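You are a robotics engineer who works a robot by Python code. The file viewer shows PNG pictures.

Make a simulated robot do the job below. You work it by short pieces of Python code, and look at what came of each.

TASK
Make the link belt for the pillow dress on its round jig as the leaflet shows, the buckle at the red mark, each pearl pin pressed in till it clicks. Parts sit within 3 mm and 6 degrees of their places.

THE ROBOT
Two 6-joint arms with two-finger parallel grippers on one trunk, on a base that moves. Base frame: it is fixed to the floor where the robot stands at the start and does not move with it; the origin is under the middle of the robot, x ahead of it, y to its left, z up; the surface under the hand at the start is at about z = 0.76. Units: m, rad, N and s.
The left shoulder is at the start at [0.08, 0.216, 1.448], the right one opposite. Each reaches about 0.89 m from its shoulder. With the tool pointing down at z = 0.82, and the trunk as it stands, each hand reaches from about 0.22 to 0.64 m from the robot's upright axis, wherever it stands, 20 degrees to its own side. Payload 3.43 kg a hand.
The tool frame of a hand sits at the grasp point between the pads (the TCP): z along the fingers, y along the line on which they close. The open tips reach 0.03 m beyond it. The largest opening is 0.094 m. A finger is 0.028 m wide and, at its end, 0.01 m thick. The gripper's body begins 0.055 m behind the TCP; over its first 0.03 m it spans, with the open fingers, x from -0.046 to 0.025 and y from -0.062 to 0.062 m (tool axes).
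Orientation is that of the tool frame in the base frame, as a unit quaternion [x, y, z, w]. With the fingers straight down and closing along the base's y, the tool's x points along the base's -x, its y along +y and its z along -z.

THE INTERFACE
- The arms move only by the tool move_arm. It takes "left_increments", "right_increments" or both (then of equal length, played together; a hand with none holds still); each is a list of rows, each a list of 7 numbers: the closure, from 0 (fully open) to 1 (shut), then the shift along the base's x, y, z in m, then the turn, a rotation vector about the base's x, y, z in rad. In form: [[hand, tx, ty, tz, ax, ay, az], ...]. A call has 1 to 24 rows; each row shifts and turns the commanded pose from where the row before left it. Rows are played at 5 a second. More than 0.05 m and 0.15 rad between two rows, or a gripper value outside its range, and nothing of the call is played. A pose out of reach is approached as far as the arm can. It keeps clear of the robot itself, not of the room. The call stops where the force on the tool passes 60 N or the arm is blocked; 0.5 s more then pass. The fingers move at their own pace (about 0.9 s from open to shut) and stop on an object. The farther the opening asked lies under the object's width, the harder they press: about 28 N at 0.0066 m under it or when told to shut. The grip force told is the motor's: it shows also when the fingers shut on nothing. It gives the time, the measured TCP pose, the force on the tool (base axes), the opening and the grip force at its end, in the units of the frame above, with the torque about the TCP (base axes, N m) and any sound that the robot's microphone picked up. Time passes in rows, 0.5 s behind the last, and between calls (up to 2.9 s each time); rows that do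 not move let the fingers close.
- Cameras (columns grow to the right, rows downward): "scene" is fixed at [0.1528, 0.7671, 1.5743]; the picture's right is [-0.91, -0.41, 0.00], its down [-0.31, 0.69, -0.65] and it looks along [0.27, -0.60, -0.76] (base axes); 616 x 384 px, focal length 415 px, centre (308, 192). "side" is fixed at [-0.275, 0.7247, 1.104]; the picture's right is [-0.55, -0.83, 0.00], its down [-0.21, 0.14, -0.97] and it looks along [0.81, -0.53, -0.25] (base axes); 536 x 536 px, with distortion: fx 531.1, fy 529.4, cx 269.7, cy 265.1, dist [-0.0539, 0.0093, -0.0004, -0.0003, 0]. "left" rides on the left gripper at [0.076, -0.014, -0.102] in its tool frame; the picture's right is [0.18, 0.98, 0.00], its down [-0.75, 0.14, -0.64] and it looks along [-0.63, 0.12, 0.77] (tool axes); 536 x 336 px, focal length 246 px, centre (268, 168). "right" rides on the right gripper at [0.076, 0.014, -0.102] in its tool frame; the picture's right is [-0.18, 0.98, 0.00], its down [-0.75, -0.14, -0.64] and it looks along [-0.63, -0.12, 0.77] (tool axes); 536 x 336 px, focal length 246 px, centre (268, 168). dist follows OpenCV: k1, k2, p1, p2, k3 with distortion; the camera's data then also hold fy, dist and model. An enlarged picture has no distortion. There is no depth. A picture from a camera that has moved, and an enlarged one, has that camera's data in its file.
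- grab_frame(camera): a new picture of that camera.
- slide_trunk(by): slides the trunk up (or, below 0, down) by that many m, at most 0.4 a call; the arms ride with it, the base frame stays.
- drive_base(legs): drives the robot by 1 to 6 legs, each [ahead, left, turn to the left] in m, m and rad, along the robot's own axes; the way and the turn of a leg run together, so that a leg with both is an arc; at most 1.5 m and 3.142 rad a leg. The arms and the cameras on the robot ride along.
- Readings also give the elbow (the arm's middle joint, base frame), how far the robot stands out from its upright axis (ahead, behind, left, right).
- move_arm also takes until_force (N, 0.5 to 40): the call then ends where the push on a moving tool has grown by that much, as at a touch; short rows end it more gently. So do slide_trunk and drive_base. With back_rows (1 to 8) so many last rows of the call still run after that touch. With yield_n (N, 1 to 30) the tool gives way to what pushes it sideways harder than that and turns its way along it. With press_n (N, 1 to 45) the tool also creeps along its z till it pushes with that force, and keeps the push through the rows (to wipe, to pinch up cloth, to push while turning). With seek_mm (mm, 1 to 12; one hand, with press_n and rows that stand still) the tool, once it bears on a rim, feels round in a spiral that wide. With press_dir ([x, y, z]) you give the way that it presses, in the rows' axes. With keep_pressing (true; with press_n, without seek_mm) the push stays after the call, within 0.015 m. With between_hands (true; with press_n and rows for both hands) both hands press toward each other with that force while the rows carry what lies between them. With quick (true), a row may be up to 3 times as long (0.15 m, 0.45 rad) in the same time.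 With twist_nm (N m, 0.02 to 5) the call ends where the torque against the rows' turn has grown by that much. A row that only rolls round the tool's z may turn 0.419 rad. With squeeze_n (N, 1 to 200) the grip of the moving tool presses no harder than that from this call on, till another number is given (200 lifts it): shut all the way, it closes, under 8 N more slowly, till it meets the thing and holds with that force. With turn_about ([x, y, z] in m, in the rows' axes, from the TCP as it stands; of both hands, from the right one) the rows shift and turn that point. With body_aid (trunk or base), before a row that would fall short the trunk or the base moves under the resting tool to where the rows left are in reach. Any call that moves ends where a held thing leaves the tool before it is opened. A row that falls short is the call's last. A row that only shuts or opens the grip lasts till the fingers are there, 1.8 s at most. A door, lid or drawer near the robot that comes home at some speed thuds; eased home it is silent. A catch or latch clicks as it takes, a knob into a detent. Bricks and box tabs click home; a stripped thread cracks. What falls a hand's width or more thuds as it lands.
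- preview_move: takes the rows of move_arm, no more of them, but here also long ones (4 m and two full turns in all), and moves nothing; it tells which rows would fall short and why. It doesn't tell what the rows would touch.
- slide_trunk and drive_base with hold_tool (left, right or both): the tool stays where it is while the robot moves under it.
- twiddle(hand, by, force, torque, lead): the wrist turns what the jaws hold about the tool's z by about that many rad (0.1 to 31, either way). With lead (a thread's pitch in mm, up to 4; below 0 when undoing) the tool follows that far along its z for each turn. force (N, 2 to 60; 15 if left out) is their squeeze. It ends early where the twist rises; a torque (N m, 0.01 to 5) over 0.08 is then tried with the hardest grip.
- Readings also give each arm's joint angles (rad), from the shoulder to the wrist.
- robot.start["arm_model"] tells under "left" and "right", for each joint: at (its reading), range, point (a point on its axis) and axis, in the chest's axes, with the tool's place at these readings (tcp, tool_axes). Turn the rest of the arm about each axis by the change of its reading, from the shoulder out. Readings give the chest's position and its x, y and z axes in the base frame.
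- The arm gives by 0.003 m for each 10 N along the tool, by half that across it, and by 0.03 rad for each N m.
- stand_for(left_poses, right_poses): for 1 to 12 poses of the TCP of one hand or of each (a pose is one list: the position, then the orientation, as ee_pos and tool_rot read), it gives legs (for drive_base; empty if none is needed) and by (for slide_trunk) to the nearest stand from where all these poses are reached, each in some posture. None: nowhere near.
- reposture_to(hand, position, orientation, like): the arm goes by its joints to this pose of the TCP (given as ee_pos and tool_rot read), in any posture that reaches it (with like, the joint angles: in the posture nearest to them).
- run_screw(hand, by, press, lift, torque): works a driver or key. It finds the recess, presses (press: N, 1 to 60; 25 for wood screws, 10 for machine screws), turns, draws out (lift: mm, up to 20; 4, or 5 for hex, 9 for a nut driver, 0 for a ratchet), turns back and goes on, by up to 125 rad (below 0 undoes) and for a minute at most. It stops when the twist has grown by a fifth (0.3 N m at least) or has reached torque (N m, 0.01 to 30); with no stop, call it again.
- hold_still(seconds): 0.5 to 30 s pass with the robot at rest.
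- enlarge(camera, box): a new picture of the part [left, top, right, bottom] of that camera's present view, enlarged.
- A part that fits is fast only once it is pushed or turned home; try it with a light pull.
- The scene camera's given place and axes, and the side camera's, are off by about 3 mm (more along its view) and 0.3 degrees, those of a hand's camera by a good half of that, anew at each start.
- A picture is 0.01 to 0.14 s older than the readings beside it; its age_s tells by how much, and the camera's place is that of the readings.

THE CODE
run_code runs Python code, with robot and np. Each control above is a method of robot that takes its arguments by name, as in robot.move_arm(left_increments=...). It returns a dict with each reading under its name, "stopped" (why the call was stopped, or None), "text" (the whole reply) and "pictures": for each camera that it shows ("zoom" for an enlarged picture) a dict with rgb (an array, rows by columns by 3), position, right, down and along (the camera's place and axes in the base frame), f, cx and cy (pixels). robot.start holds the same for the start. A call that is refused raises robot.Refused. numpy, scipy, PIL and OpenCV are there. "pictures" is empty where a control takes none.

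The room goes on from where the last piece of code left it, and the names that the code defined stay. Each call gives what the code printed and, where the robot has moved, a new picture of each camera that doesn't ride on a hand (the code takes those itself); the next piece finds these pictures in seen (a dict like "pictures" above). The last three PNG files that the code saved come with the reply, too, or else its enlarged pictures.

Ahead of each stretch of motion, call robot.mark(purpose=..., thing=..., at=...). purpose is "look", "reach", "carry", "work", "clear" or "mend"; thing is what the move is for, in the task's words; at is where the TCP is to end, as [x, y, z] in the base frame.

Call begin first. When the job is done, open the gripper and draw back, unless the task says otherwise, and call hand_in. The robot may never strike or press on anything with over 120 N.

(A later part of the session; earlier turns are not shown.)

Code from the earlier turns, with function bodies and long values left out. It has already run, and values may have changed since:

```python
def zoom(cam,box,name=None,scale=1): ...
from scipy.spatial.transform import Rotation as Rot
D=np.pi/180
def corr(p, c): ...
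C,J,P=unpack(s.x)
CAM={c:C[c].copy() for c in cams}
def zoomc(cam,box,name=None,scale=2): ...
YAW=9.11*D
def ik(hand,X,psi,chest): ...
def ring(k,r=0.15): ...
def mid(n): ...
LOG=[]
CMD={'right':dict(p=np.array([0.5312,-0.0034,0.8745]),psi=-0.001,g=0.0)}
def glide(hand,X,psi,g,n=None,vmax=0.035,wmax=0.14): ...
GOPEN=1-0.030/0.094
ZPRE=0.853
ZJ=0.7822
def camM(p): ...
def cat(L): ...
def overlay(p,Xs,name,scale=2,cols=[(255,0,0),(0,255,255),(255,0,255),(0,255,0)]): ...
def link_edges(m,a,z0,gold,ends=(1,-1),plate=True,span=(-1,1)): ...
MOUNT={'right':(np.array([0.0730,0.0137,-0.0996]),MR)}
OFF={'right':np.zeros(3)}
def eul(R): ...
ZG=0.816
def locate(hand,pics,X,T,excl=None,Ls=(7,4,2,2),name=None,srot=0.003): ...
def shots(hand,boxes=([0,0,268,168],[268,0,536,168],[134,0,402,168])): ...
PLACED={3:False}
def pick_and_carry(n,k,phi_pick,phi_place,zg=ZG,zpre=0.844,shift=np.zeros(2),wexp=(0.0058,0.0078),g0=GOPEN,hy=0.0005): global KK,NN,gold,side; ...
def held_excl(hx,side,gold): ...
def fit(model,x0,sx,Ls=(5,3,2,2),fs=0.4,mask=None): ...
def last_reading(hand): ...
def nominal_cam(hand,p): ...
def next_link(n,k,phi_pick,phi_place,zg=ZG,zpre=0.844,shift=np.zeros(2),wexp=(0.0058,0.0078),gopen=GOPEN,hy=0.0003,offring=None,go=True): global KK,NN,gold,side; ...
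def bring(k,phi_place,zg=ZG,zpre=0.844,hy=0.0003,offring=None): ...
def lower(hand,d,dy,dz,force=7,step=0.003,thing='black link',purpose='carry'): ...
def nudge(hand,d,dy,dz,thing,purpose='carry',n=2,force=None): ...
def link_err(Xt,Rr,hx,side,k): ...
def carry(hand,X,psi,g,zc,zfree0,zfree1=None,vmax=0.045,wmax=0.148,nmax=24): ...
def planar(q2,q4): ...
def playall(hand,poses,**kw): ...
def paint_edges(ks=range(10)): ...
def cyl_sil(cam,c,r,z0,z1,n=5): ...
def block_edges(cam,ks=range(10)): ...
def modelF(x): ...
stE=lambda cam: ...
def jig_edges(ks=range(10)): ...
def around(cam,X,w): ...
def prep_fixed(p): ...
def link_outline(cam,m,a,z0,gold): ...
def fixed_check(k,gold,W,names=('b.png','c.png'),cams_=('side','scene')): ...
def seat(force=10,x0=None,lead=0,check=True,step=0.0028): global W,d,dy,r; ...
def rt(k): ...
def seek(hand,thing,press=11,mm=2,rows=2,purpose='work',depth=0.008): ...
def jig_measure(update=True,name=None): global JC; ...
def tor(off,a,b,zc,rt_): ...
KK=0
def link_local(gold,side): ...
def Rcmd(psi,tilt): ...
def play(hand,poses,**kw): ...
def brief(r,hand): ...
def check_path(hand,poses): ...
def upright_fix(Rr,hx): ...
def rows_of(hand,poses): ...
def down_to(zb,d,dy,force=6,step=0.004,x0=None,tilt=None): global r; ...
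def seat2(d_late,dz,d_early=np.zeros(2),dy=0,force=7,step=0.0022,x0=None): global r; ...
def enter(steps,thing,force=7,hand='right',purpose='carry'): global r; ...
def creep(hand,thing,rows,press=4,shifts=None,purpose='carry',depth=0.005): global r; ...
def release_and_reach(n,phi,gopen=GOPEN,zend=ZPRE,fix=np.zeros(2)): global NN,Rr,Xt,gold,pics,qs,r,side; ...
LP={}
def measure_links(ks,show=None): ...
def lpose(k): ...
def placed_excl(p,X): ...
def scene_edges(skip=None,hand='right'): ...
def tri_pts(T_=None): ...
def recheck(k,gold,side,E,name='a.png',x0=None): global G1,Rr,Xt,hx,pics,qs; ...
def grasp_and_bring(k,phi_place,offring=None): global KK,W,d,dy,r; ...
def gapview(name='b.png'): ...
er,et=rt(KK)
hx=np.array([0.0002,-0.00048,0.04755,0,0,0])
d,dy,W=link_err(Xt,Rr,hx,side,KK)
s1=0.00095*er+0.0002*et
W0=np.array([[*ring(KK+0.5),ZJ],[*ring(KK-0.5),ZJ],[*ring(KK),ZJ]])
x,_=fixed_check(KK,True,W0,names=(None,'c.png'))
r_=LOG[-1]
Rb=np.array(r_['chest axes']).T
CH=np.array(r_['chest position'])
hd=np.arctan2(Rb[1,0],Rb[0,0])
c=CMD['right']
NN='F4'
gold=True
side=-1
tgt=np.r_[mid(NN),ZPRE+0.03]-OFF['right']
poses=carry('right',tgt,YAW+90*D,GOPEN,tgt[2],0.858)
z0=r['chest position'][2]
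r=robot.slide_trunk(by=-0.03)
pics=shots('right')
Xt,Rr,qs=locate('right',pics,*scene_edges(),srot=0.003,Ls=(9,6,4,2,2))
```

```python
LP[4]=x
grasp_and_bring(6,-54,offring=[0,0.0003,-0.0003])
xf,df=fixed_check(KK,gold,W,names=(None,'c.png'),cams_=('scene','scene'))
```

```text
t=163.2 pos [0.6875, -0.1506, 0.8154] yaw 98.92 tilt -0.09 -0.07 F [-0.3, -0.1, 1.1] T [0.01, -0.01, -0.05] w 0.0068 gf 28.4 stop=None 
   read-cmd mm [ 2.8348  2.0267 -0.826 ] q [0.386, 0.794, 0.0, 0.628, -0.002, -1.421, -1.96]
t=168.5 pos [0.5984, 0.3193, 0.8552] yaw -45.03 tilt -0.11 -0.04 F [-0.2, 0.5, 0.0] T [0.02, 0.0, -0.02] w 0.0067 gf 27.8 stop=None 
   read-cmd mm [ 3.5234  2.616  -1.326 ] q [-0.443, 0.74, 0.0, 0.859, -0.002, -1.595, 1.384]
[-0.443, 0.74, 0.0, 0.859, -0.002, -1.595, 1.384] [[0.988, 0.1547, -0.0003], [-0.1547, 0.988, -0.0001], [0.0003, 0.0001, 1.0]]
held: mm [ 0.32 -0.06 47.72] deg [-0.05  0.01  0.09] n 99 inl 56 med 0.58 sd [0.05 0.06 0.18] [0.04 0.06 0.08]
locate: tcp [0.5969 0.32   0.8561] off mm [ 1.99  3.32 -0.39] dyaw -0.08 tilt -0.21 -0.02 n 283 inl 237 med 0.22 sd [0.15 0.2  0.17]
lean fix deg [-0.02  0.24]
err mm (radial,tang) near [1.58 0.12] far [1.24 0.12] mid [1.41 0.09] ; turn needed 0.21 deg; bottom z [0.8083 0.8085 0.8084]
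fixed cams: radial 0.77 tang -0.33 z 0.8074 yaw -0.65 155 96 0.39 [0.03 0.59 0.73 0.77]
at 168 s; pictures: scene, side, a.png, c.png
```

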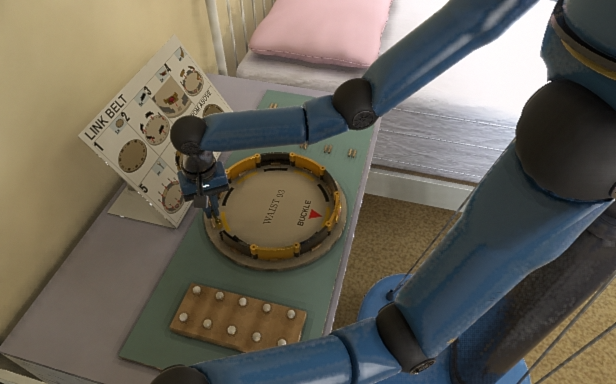

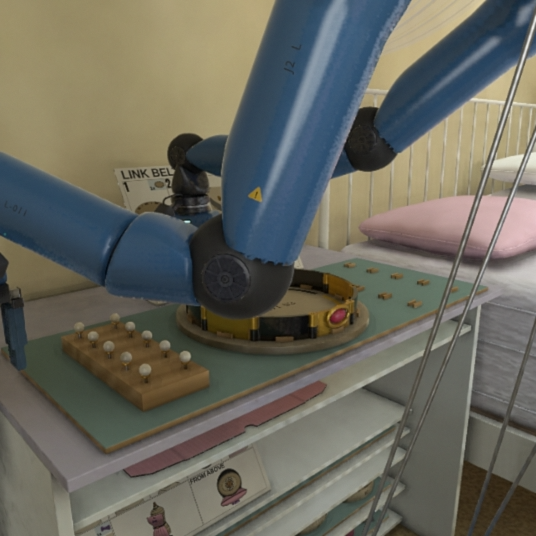

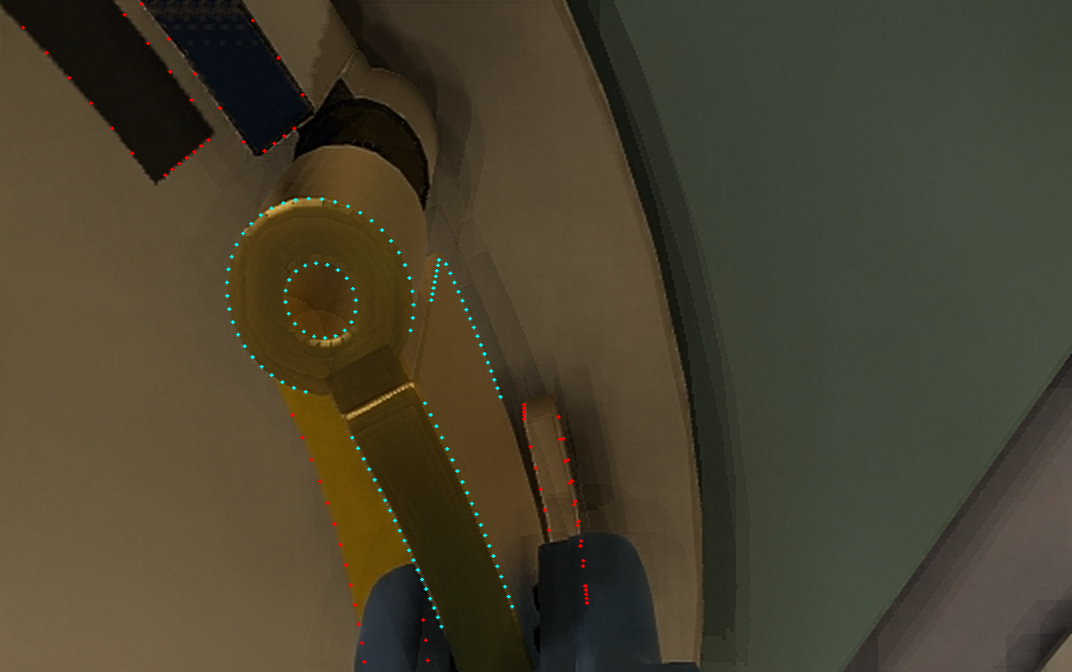

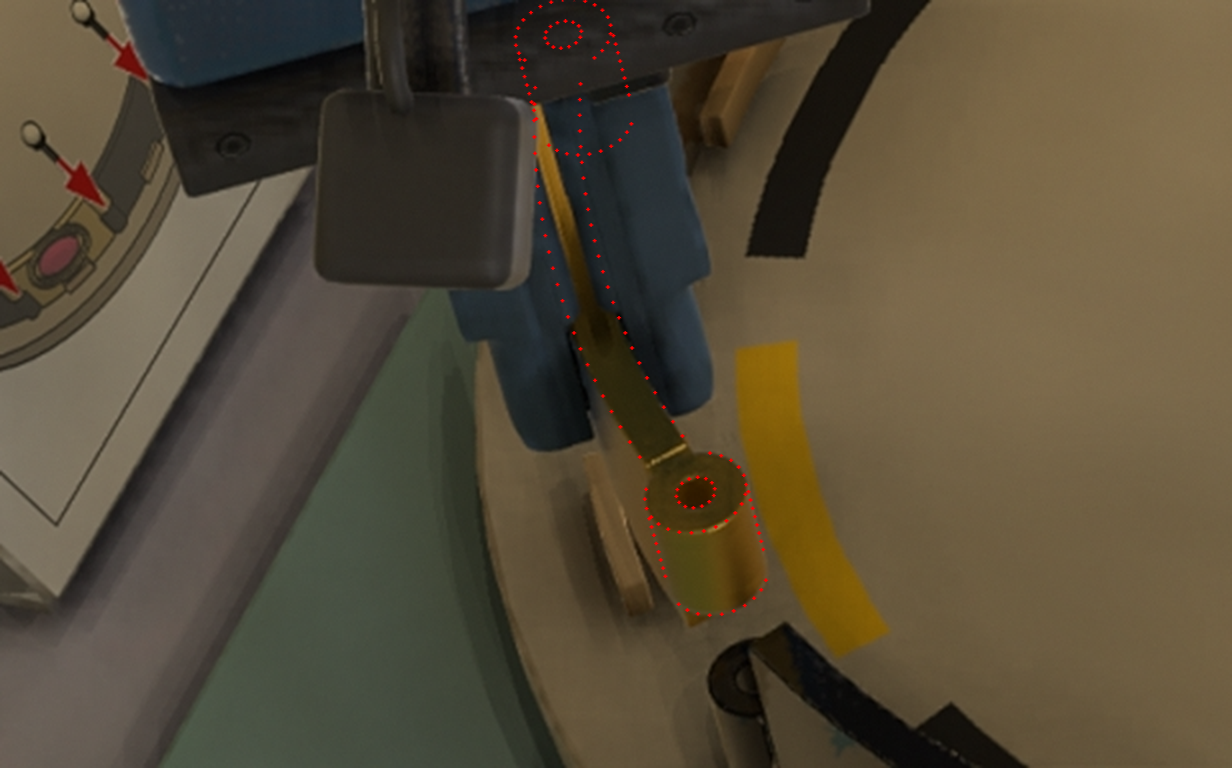

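```python
er,et=rt(KK); hx_keep=hx.copy()
d,dy,W=down_to(0.7918,-0.0011*er-0.00015*et,0.002)
gapview()
xf,df=fixed_check(KK,gold,W,names=(None,'c.png'),cams_=('scene','scene'))
```

```text
t=170.0 pos [0.5966, 0.3179, 0.8366] yaw -45.03 tilt -0.11 -0.04 F [-0.1, -0.4, -0.1] T [0.02, -0.02, 0.0] w 0.0067 gf 27.7 stop=None 
   read-cmd mm [ 2.3928  2.1017 -3.3087] q [-0.443, 0.742, 0.0, 0.801, -0.002, -1.541, 1.384]
held: mm [ 0.36 -0.04 47.45] deg [-0.05 -0.01  0.16] n 108 inl 58 med 0.57 sd [0.04 0.05 0.19] [0.04 0.06 0.07]
locate: tcp [0.5957 0.3186 0.8393] off mm [ 1.51  2.83 -0.65] dyaw -0.14 tilt -0.16 0.02 n 272 inl 229 med 0.26 sd [0.18 0.22 0.18]
lean fix deg [-0.04  0.2 ]
err mm (radial,tang) near [-0.18  0.04] far [-0.56  0.05] mid [-0.37  0.02] ; turn needed 0.23 deg; bottom z [0.7917 0.7919 0.7918]
fixed cams: radial -0.56 tang 0.41 z 0.7916 yaw 0.35 153 98 0.46 [0.05 0.53 0.68 1.04]
at 170 s; pictures: scene, side, a.png, b.png, c.png
```

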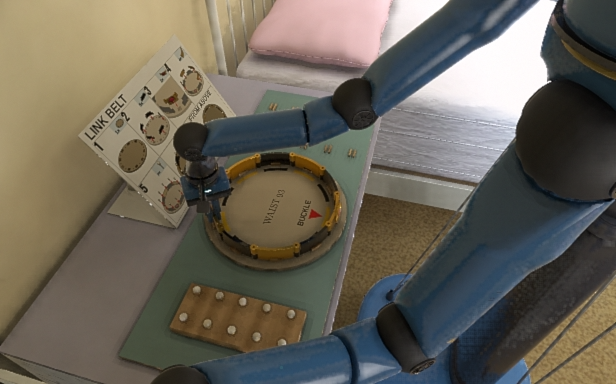

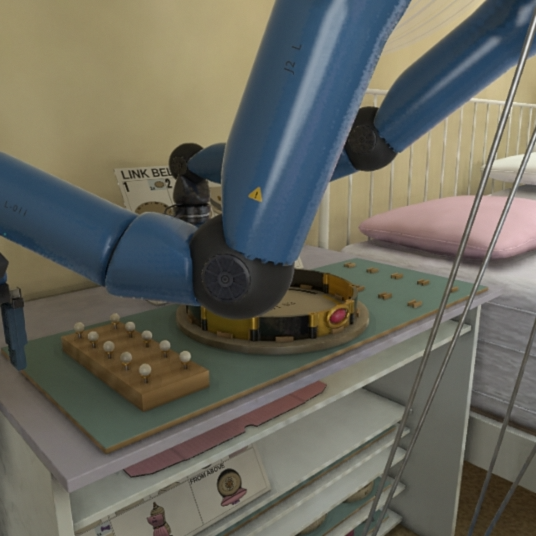

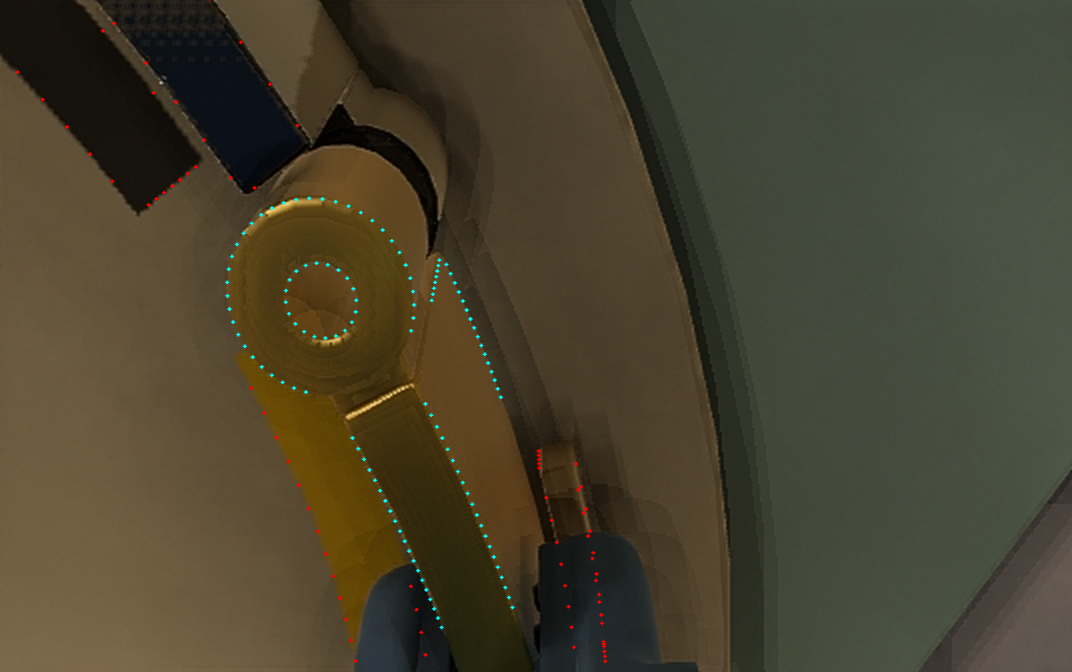

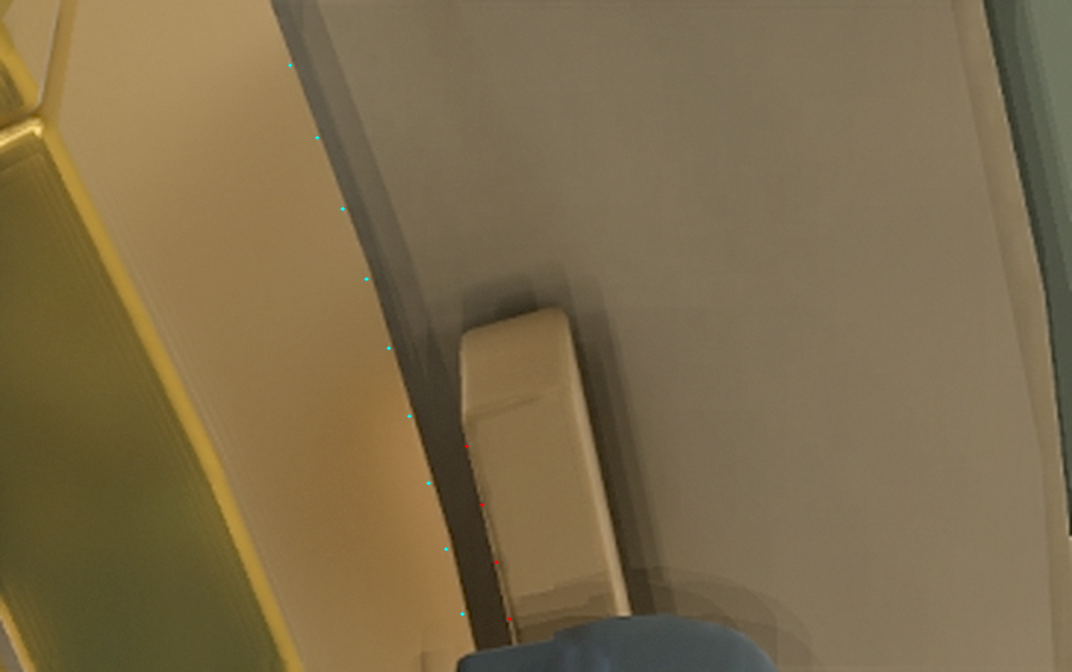

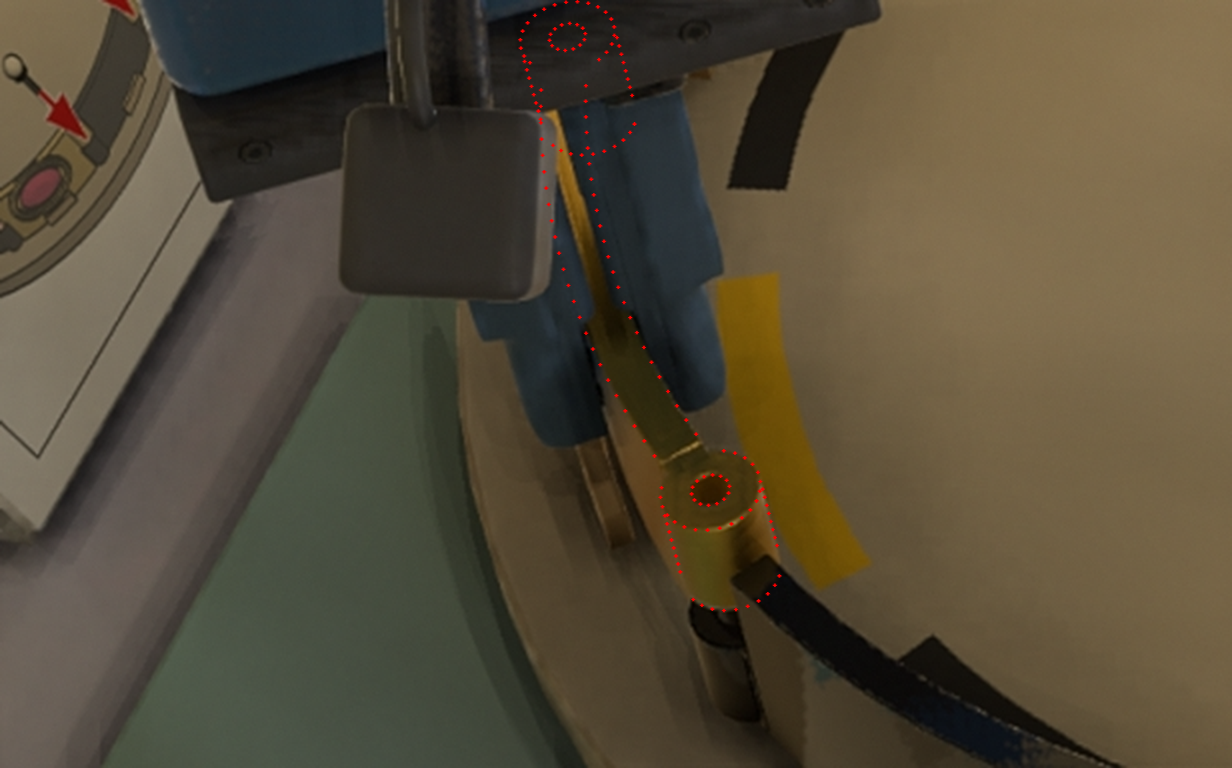

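```python
OFF['right']=Xt-CMD['right']['p']; s1=0.0002*er-0.0002*et
r=creep('right','gold link',14,shifts=[s1]*14,depth=0.0096)
W0=np.array([[*ring(KK+0.5),ZJ],[*ring(KK-0.5),ZJ],[*ring(KK),ZJ]])
x,_=fixed_check(KK,True,W0,names=(None,'c.png'),cams_=('scene','scene'))
d,dy,W=recheck(KK,gold,side,scene_edges())
```

```text
t=172.9 pos [0.598, 0.3178, 0.8295] yaw -45.03 tilt -0.15 0.06 F [1.0, -1.8, 4.6] T [0.04, 0.06, 0.01] w 0.0067 gf 27.6 stop=None {'right_mean force': [0.2, -0.43, 2.06]}
   read-cmd mm [  3.5099   2.001  -10.4087] q [-0.442, 0.754, 0.0, 0.747, 0.002, -1.499, 1.382]
fixed cams: radial -0.24 tang 0.10 z 0.7822 yaw -0.30 151 100 0.44 [0.04 0.55 0.71 0.8 ]
held: mm [ 0.29 -0.15 47.76] deg [-0.01  0.03  0.17] n 105 inl 60 med 0.47 sd [0.05 0.05 0.21] [0.04 0.06 0.07]
locate: tcp [0.5964 0.3189 0.8304] off mm [1.93 3.13 1.21] dyaw -0.16 tilt -0.23 0.22 n 245 inl 200 med 0.24 sd [0.18 0.24 0.22]
lean fix deg [-0.24  0.23]
err mm (radial,tang) near [ 0.58 -0.23] far [ 0.18 -0.22] mid [ 0.38 -0.26] ; turn needed 0.25 deg; bottom z [0.7826 0.7826 0.7826]
at 173 s; pictures: scene, side, c.png, a.png
```

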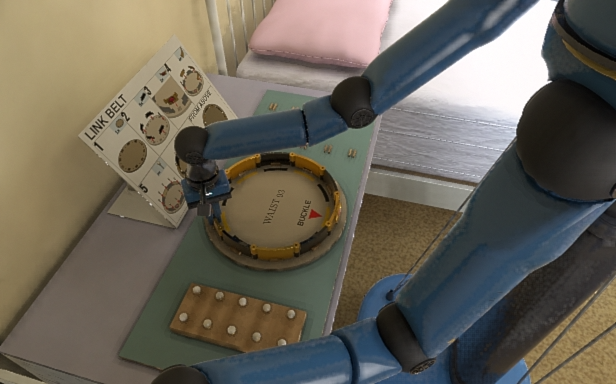

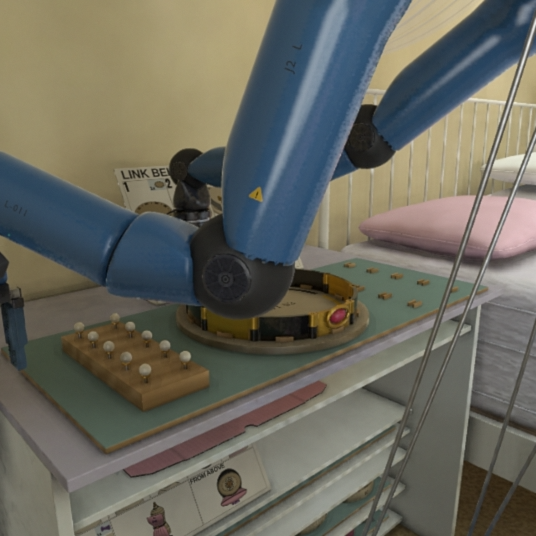

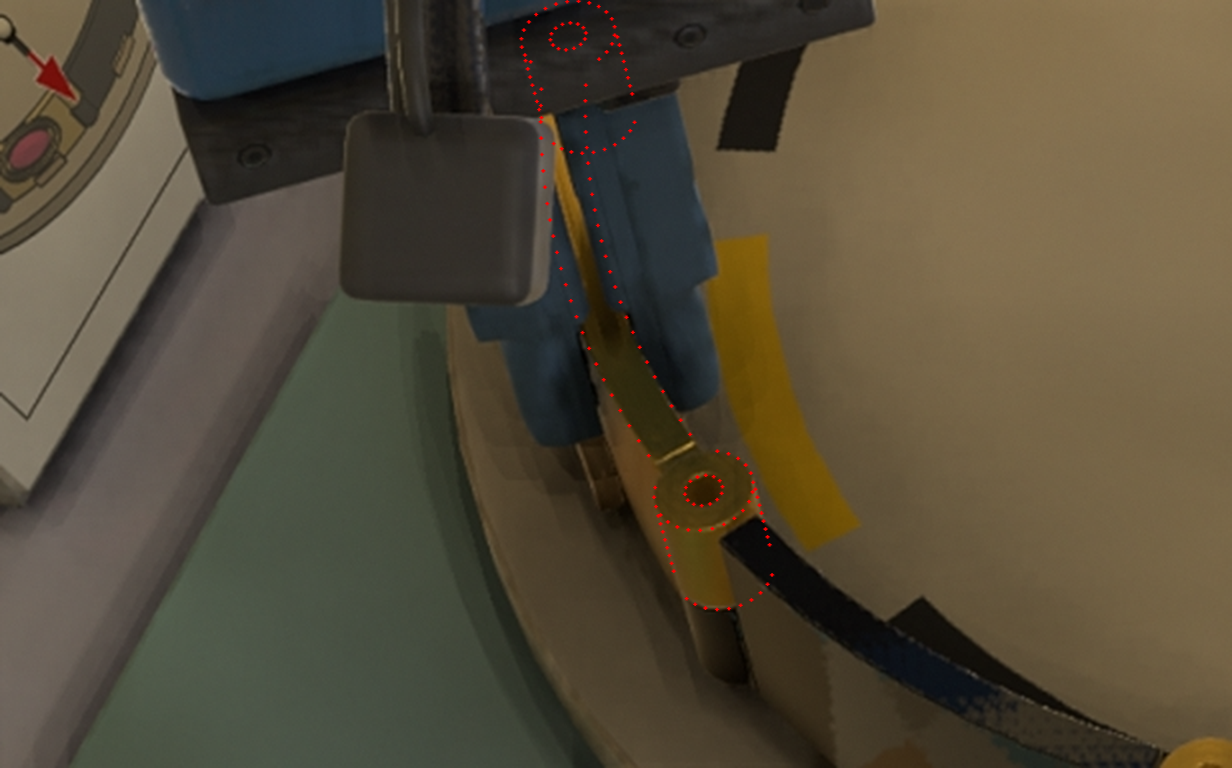

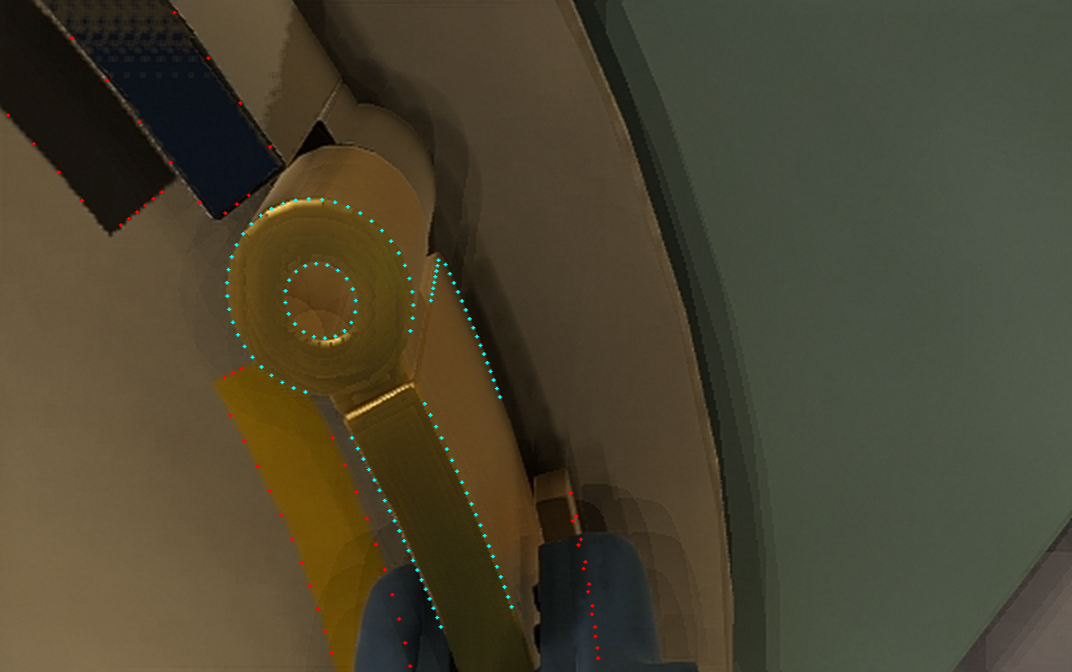

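```python
LP[6]=np.array([-0.0001,-0.0001,ZJ,0.0]); PLACED[6]=True
r_=LOG[-1]; Rb=np.array(r_['chest axes']).T; CH=np.array(r_['chest position']); hd=np.arctan2(Rb[1,0],Rb[0,0])
print({k:v for k,v in r_.items() if k not in('pictures','text')})
for dy_,cz in ((-0.15,1.385),(-0.17,1.385),(-0.17,1.375)):
    C2=CH+Rb@np.array([0,dy_,0]); C2[2]=cz; print('stand',dy_,cz)
    for nm,xy,zs in [(f'J{k+0.5}',ring(k+0.5),(0.853,0.90)) for k in (0,3,4,5,8,9)]+[(n,P[n][:2],(0.832,0.90)) for n in ('P0','P4','P5','P9')]:
        out=[]
        for z in zs:
            q,e,_=ik('left',Rb.T@(np.r_[xy,z]-C2),YAW-hd,np.zeros(3)); out.append('%s e%.4f'%(np.round(q[[0,1,3,5,6]],2),e))
        print(' ',nm,out)
```

```text
{'stopped': None, 'clock': 172.9, 'left_ee_pos': [0.3377, 0.7123, 0.8714], 'left_tool_rot': [-0.078, 0.997, -0.001, 0.0], 'left_wrist_force': [-0.2, -0.3, -0.4], 'left_mean force': [-0.1, 0.16, -0.04], 'left_ft_torque': [0.0, 0.01, -0.05], 'left_gripper_width': 0.0939, 'left_gripper_force': 0.0, 'left_joint angles': [0.639, 0.216, 0.0, 1.756, 0.0, -1.972, -0.639], 'left_elbow': [0.1241, 0.4951, 0.9883], 'right_ee_pos': [0.598, 0.3178, 0.8295], 'right_tool_rot': [0.383, 0.924, 0.001, 0.001], 'right_wrist_force': [1.0, -1.8, 4.6], 'right_mean force': [0.2, -0.43, 2.06], 'right_ft_torque': [0.04, 0.06, 0.01], 'right_gripper_width': 0.0067, 'right_gripper_force': 27.6, 'right_joint angles': [-0.442, 0.754, 0.0, 0.747, 0.002, -1.499, 1.382], 'right_elbow': [0.3375, 0.1413, 1.092], "right joints allow a turn about the tool's z of": [1.571, -4.363], 'trunk travel left (down, up)': [-0.663, 0.177], 'robot x, y, heading': [0.0004, 0.1844, 0.15], 'stands out': [0.666, 0.354, 0.529, 0.358], 'chest position': [-0.0029, 0.187, 1.3314], 'chest axes': [[0.988, 0.1547, 0.0001], [-0.1547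, 0.988, 0.0], [-0.0001, 0.0, 1.0]]}
stand -0.15 1.385
  J0.5 ['[-0.54 -0.11  1.91 -1.8   0.55] e0.0001', '[-0.54 -0.08  2.04 -1.95  0.55] e0.0001']
  J3.5 ['[-0.44  0.61  0.91 -1.52  0.45] e0.0001', '[-0.44  0.6   1.09 -1.68  0.45] e0.0001']
  J4.5 ['[-0.28  0.73  0.7  -1.43  0.29] e0.0001', '[-0.28  0.69  0.92 -1.61  0.29] e0.0001']
  J5.5 ['[-0.12  0.63  0.88 -1.51  0.13] e0.0000', '[-0.12  0.61  1.06 -1.67  0.13] e0.0000']
  J8.5 ['[ 0.02 -0.09  1.89 -1.8  -0.01] e0.0000', '[ 0.02 -0.06  2.01 -1.95 -0.01] e0.0000']
  J9.5 ['[-0.26 -0.21  2.01 -1.8   0.26] e0.0001', '[-0.26 -0.19  2.14 -1.95  0.26] e0.0001']
  P0 ['[ 0.31  0.47  1.09 -1.56 -0.3 ] e0.0000', '[ 0.31  0.46  1.31 -1.77 -0.3 ] e0.0000']
  P4 ['[ 0.49 -0.08  1.81 -1.74 -0.48] e0.0000', '[ 0.49 -0.05  2.   -1.95 -0.48] e0.0000']
  P5 ['[ 0.41  0.55  0.95 -1.5  -0.41] e0.0000', '[ 0.41  0.53  1.2  -1.73 -0.41] e0.0000']
  P9 ['[ 0.64  0.01  1.72 -1.73 -0.63] e0.0001', '[ 0.64  0.04  1.9  -1.94 -0.63] e0.0001']
stand -0.17 1.385
  J0.5 ['[-0.49 -0.14  1.94 -1.8   0.49] e0.0001', '[-0.49 -0.11  2.06 -1.95  0.49] e0.0001']
  J3.5 ['[-0.41  0.58  0.97 -1.55  0.41] e0.0001', '[-0.41  0.57  1.14 -1.7   0.41] e0.0001']
  J4.5 ['[-0.25  0.7   0.76 -1.46  0.25] e0.0001', '[-0.25  0.67  0.96 -1.63  0.25] e0.0001']
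  J5.5 ['[-0.09  0.62  0.89 -1.52  0.09] e0.0000', '[-0.09  0.6   1.07 -1.68  0.09] e0.0000']
  J8.5 ['[ 0.08 -0.08  1.89 -1.8  -0.07] e0.0000', '[ 0.08 -0.06  2.01 -1.95 -0.07] e0.0000']
  J9.5 ['[-0.19 -0.22  2.02 -1.79  0.19] e0.0001', '[-0.19 -0.2   2.15 -1.95  0.19] e0.0001']
  P0 ['[ 0.34  0.49  1.05 -1.54 -0.34] e0.0000', '[ 0.34  0.48  1.28 -1.76 -0.34] e0.0000']
  P4 ['[ 0.54 -0.05  1.79 -1.74 -0.54] e0.0001', '[ 0.54 -0.02  1.97 -1.95 -0.54] e0.0000']
  P5 ['[ 0.45  0.58  0.9  -1.48 -0.44] e0.0000', '[ 0.45  0.56  1.15 -1.71 -0.44] e0.0000']
  P9 ['[ 0.68  0.04  1.68 -1.72 -0.68] e0.0001', '[ 0.68  0.07  1.87 -1.94 -0.68] e0.0001']
stand -0.17 1.375
  J0.5 ['[-0.49 -0.13  1.97 -1.83  0.49] e0.0001', '[-0.49 -0.1   2.09 -1.99  0.49] e0.0001']
  J3.5 ['[-0.41  0.57  1.01 -1.58  0.41] e0.0001', '[-0.41  0.57  1.17 -1.73  0.41] e0.0001']
  J4.5 ['[-0.25  0.69  0.81 -1.5   0.25] e0.0001', '[-0.25  0.66  1.   -1.66  0.25] e0.0001']
  J5.5 ['[-0.09  0.61  0.94 -1.55  0.09] e0.0000', '[-0.09  0.6   1.1  -1.71  0.09] e0.0000']
  J8.5 ['[ 0.08 -0.08  1.92 -1.83 -0.07] e0.0000', '[ 0.08 -0.05  2.04 -1.98 -0.07] e0.0000']
  J9.5 ['[-0.19 -0.22  2.05 -1.83  0.19] e0.0001', '[-0.19 -0.19  2.17 -1.98  0.19] e0.0001']
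  P0 ['[ 0.34  0.49  1.09 -1.58 -0.34] e0.0000', '[ 0.34  0.49  1.3  -1.79 -0.34] e0.0000']
  P4 ['[ 0.54 -0.05  1.82 -1.77 -0.54] e0.0001', '[ 0.54 -0.01  1.99 -1.98 -0.54] e0.0000']
  P5 ['[ 0.45  0.57  0.94 -1.52 -0.44] e0.0000', '[ 0.45  0.56  1.18 -1.74 -0.44] e0.0000']
  P9 ['[ 0.68  0.04  1.71 -1.76 -0.68] e0.0001', '[ 0.68  0.08  1.89 -1.97 -0.68] e0.0001']
at 173 s; pictures: none, as the robot has not moved
```

```python
c=CMD['right']
robot.mark(purpose='clear',thing='gold link',at=[0.50,-0.02,0.885])
play('right',[(c['p'].copy(),c['psi'],GOPEN)])
r=robot.slide_trunk(by=0.055); LOG.append(r); brief(r,'right'); c['p'][2]+=0.055; print(r['chest position'])
assert r['right_ee_pos'][2]>0.875
r=playall('right',glide('right',[0.47,-0.03,0.89],YAW,GOPEN,vmax=0.045))
robot.mark(purpose='reach',thing='pearl pin',at=[0.363,0.555,0.927])
r=robot.drive_base(legs=[[0,-0.16,0]]); LOG.append(r); brief(r,'left'); brief(r,'right'); print(r['robot x, y, heading'],r['chest position'],r['chest axes'],r['stopped'])
```

```text
t=174.1 pos [0.5984, 0.318, 0.8292] yaw -45.03 tilt 0.04 -0.11 F [-0.4, -0.2, 0.6] T [0.0, -0.02, -0.01] w 0.0299 gf 0.0 stop=None {'right_mean force': [-0.1, -0.21, 0.07]}
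   read-cmd mm [3.9099 2.201  0.    ] q [-0.442, 0.757, 0.0, 0.74, 0.0, -1.497, 1.382]
t=175.4 pos [0.5974, 0.3176, 0.8844] yaw -45.03 tilt 0.00 -0.00 F [-0.4, -0.7, -0.8] T [0.03, -0.01, 0.01] w 0.0299 gf 0.1 stop=None 
[-0.0029, 0.1867, 1.3868]
t=178.0 pos [0.4735, -0.0288, 0.8906] yaw 8.72 tilt 0.11 -0.12 F [-0.3, 0.4, -0.3] T [0.0, 0.0, 0.0] w 0.0299 gf 0.1 stop=None 
   read-cmd mm [3.5 1.2 0.6] q [0.194, 0.04, 0.0, 1.864, 0.0, -1.906, -0.19]
t=179.9 pos [0.3629, 0.5521, 0.9269] yaw 8.83 tilt 0.00 -0.00 F [0.4, -0.1, -0.3] T [0.0, 0.03, 0.01] w 0.0939 gf 0.0 stop=None 
t=179.9 pos [0.4969, -0.1877, 0.8904] yaw 8.72 tilt 0.12 0.11 F [-1.0, 0.0, -0.2] T [0.04, 0.0, -0.02] w 0.0299 gf 0.1 stop=None 
[0.0205, 0.0285, 0.155] [0.022, 0.0266, 1.3863] [[0.9882, 0.1533, -0.0002], [-0.1533, 0.9882, 0.0016], [0.0004, -0.0016, 1.0]] None
at 180 s; pictures: scene, side
```

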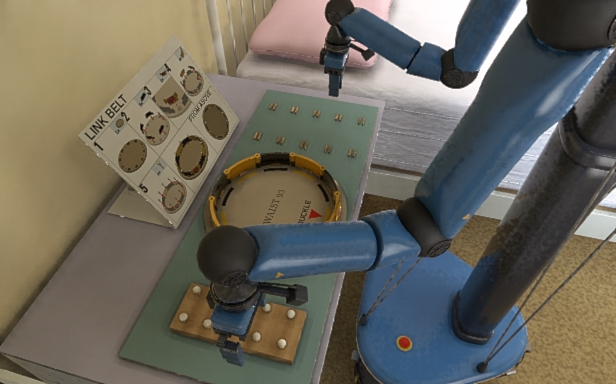

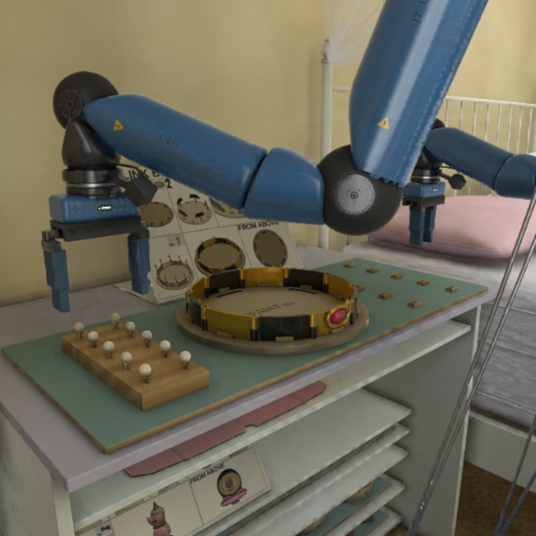

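```python
pl=robot.grab_frame(camera='left')['pictures']['left']
from PIL import Image
Image.fromarray(pl['rgb']).resize((1072,672),Image.LANCZOS).save('a.png')
z=zoom('side',[170,255,380,355]); Image.fromarray(z['rgb']).resize((z['rgb'].shape[1]*2,z['rgb'].shape[0]*2),Image.LANCZOS).save('b.png')
z=zoom('scene',[80,110,240,230]); Image.fromarray(z['rgb']).resize((z['rgb'].shape[1]*2,z['rgb'].shape[0]*2),Image.LANCZOS).save('c.png')
print(MOUNT, CAM)
```

```text
{'right': (array([ 0.073 ,  0.0137, -0.0996]), array([[-0.1844, -0.7544, -0.63  ],
       [ 0.9829, -0.1415, -0.1182],
       [ 0.0001, -0.641 ,  0.7676]]))} {'scene': array([-0.0035,  0.0009, -0.0029,  0.0072,  0.0003,  0.    ]), 'side': array([-0.0013,  0.0007, -0.0025,  0.0007,  0.0024,  0.0006]), 'left': array([-0.0012, -0.0008, -0.0051,  0.0025, -0.0009,  0.0048]), 'right': array([ 0.0014,  0.0001,  0.0038, -0.0004,  0.0009, -0.0011])}
at 180 s; pictures: a.png, b.png, c.png
```

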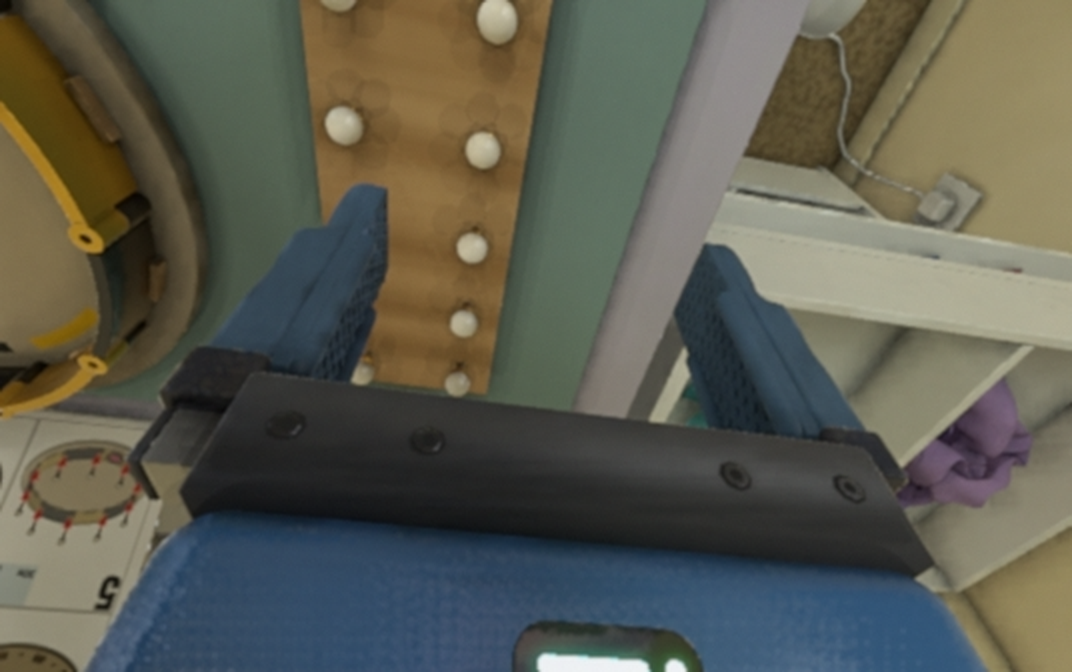

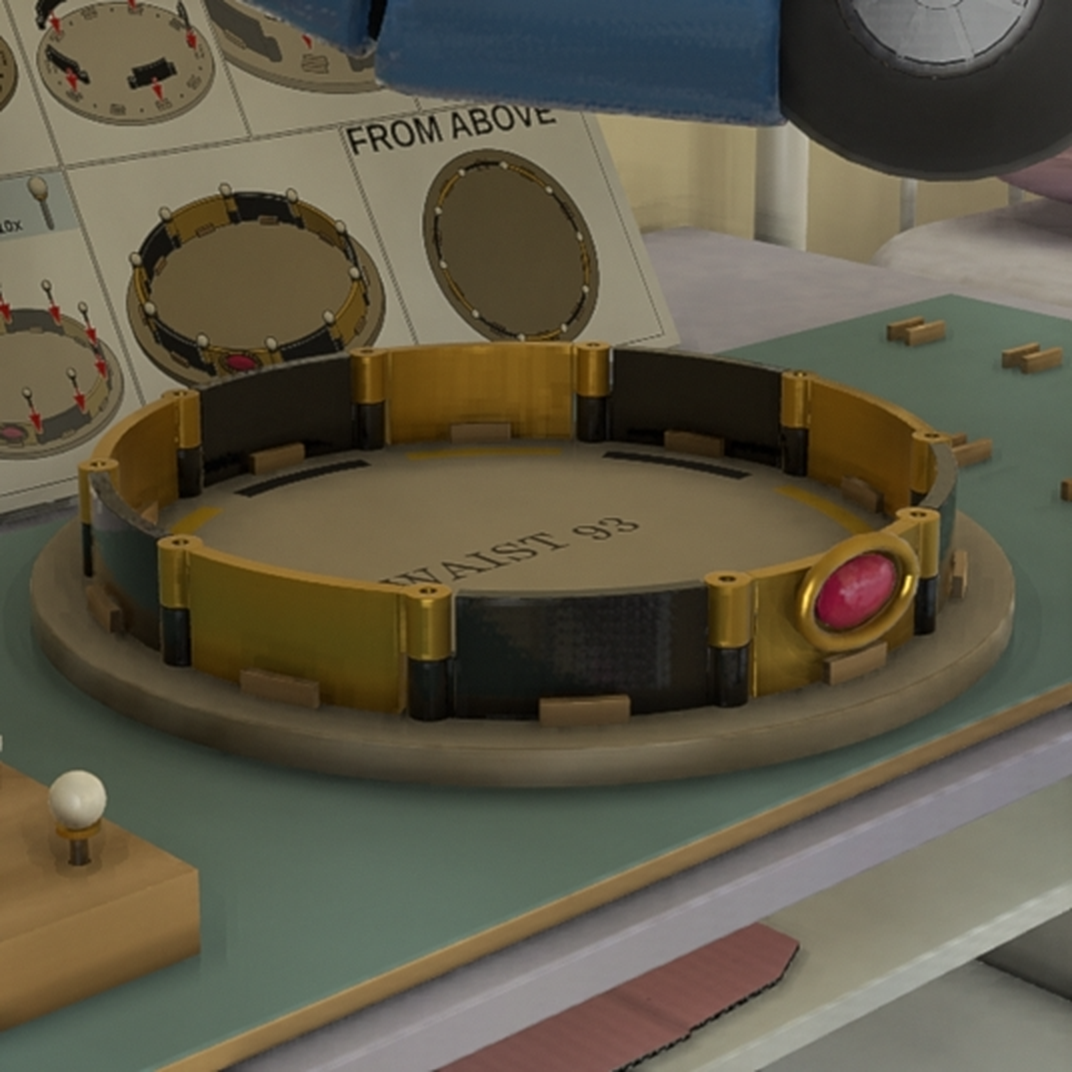

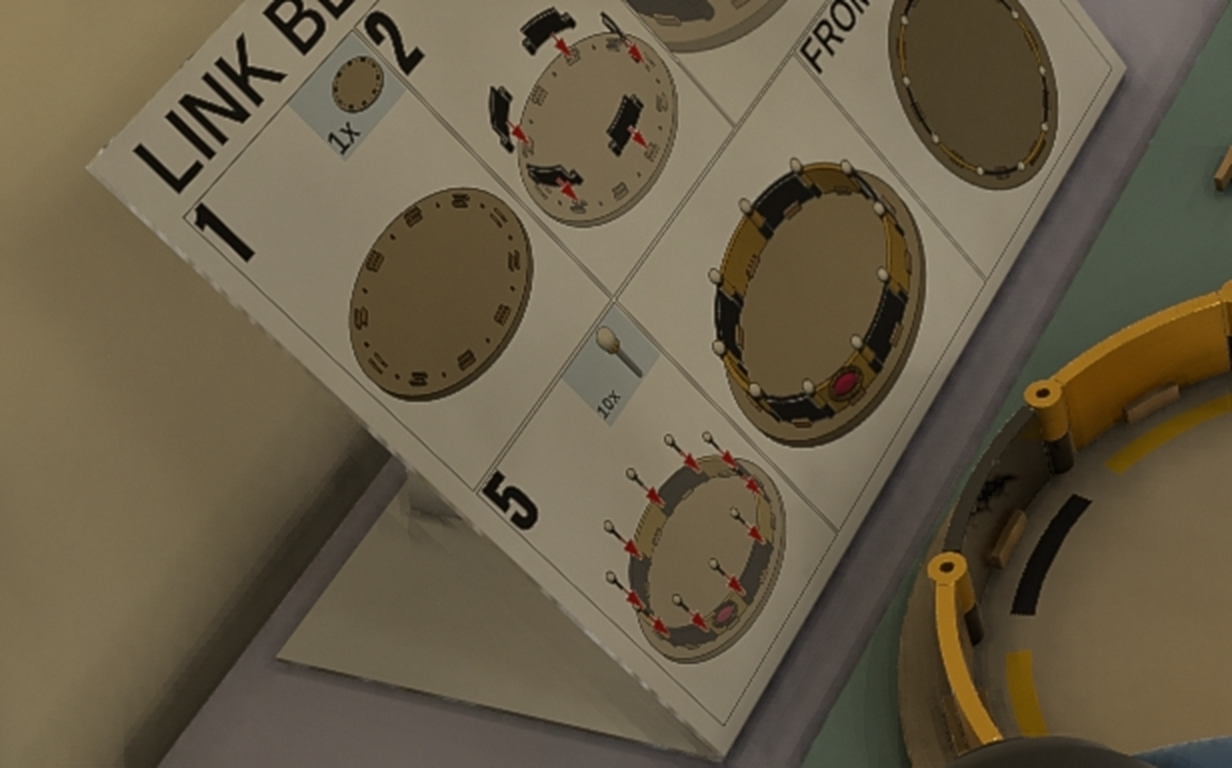

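```python
r=LOG[-1]
RP=0.0075
def sph(cam,C,R=None,n=28):
    R=RP if R is None else R
    v=np.array(C)-cam; d=np.linalg.norm(v); v=v/d; a=np.cross(v,[0,1,0.01]); a/=np.linalg.norm(a); b=np.cross(v,a)
    t=(np.arange(n)+0.5)/n*2*np.pi; c=np.array(C)-v*R*R/d; rr=R*np.sqrt(1-R*R/d/d)
    return c+rr*(np.cos(t)[:,None]*a+np.sin(t)[:,None]*b), -np.sin(t)[:,None]*a+np.cos(t)[:,None]*b
Rl=Rot.from_quat(r['left_tool_rot']).as_matrix()
CMD['left']=dict(p=np.array(r['left_ee_pos']),psi=float(eul(Rl)[0]),g=0.0,tilt=np.zeros(2)); OFF['left']=np.zeros(3)
p0=robot.start['pictures']['left']; Rs=Rot.from_quat(robot.start['left_tool_rot']).as_matrix()
print('nominal mount',Rs.T@(p0['position']-robot.start['left_ee_pos']), Rs.T@camM(p0))
print('now',Rl.T@(pl['position']-r['left_ee_pos']), Rl.T@camM(pl))
ML0=MOUNT['right'][1].copy()
p0r=robot.start['pictures']['right']; Rsr=Rot.from_quat(robot.start['right_tool_rot']).as_matrix(); print('right nominal',Rsr.T@(p0r['position']-robot.start['right_ee_pos']),Rsr.T@camM(p0r))
print(P)
# pins from the fixed cameras
S1=zoomc('side',[55,300,205,400]); S1=prep_fixed(S1); S2=prep_fixed(zoomc('scene',[165,275,315,368]))
overlay(S1,[cat([sph(S1['position'],P[n]) for n in P])[0]],'b.png'); overlay(S2,[cat([sph(S2['position'],P[n]) for n in P])[0]],'c.png')
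picsL=shots('left',boxes=([0,0,268,168],[134,0,402,168],[134,60,402,228]))
q=corr(picsL[3],CAM['left']); overlay(q,[cat([sph(q['position'],P[n]) for n in P])[0],cat([link_edges(*lpose(k),ZJ,True) for k in (6,8)])[0]],'a.png')
```

```text
nominal mount [ 0.0749 -0.0138 -0.1015] [[ 0.1858 -0.7532 -0.631 ]
 [ 0.9826  0.143   0.1187]
 [ 0.0008 -0.642   0.7667]]
now [ 0.0758 -0.0146 -0.1031] [[ 0.1838 -0.7535 -0.6312]
 [ 0.983   0.14    0.1192]
 [-0.0014 -0.6424  0.7664]]
right nominal [ 0.0783  0.0124 -0.1037] [[-0.1842 -0.7541 -0.6304]
 [ 0.9829 -0.14   -0.1197]
 [ 0.002  -0.6417  0.767 ]]
{'P0': array([0.526 , 0.4926, 0.81  ]), 'P1': array([0.4765, 0.4848, 0.81  ]), 'P2': array([0.427 , 0.4768, 0.81  ]), 'P3': array([0.3775, 0.4689, 0.81  ]), 'P4': array([0.3283, 0.4608, 0.81  ]), 'P5': array([0.5163, 0.5522, 0.81  ]), 'P6': array([0.4668, 0.5441, 0.81  ]), 'P7': array([0.4175, 0.5362, 0.81  ]), 'P8': array([0.3682, 0.5282, 0.81  ]), 'P9': array([0.3187, 0.5202, 0.81  ]), 'GF2a': array([ 0.5466, -0.1257,  0.808 ]), 'GF2b': array([ 0.5616, -0.2172,  0.808 ]), 'GN3a': array([0.5929, 0.0285, 0.808 ]), 'GN3b': array([ 0.6076, -0.0631,  0.808 ]), 'GF4a': array([ 0.6848, -0.1036,  0.808 ]), 'GF4b': array([ 0.7001, -0.195 ,  0.808 ]), 'GF0a': array([ 0.4087, -0.1481,  0.808 ]), 'GF0b': array([ 0.4233, -0.2399,  0.808 ]), 'GN1a': array([0.4547, 0.0061, 0.808 ]), 'GN1b': array([ 0.4694, -0.0854,  0.808 ])}
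at 180 s; pictures: b.png, c.png, a.png
```

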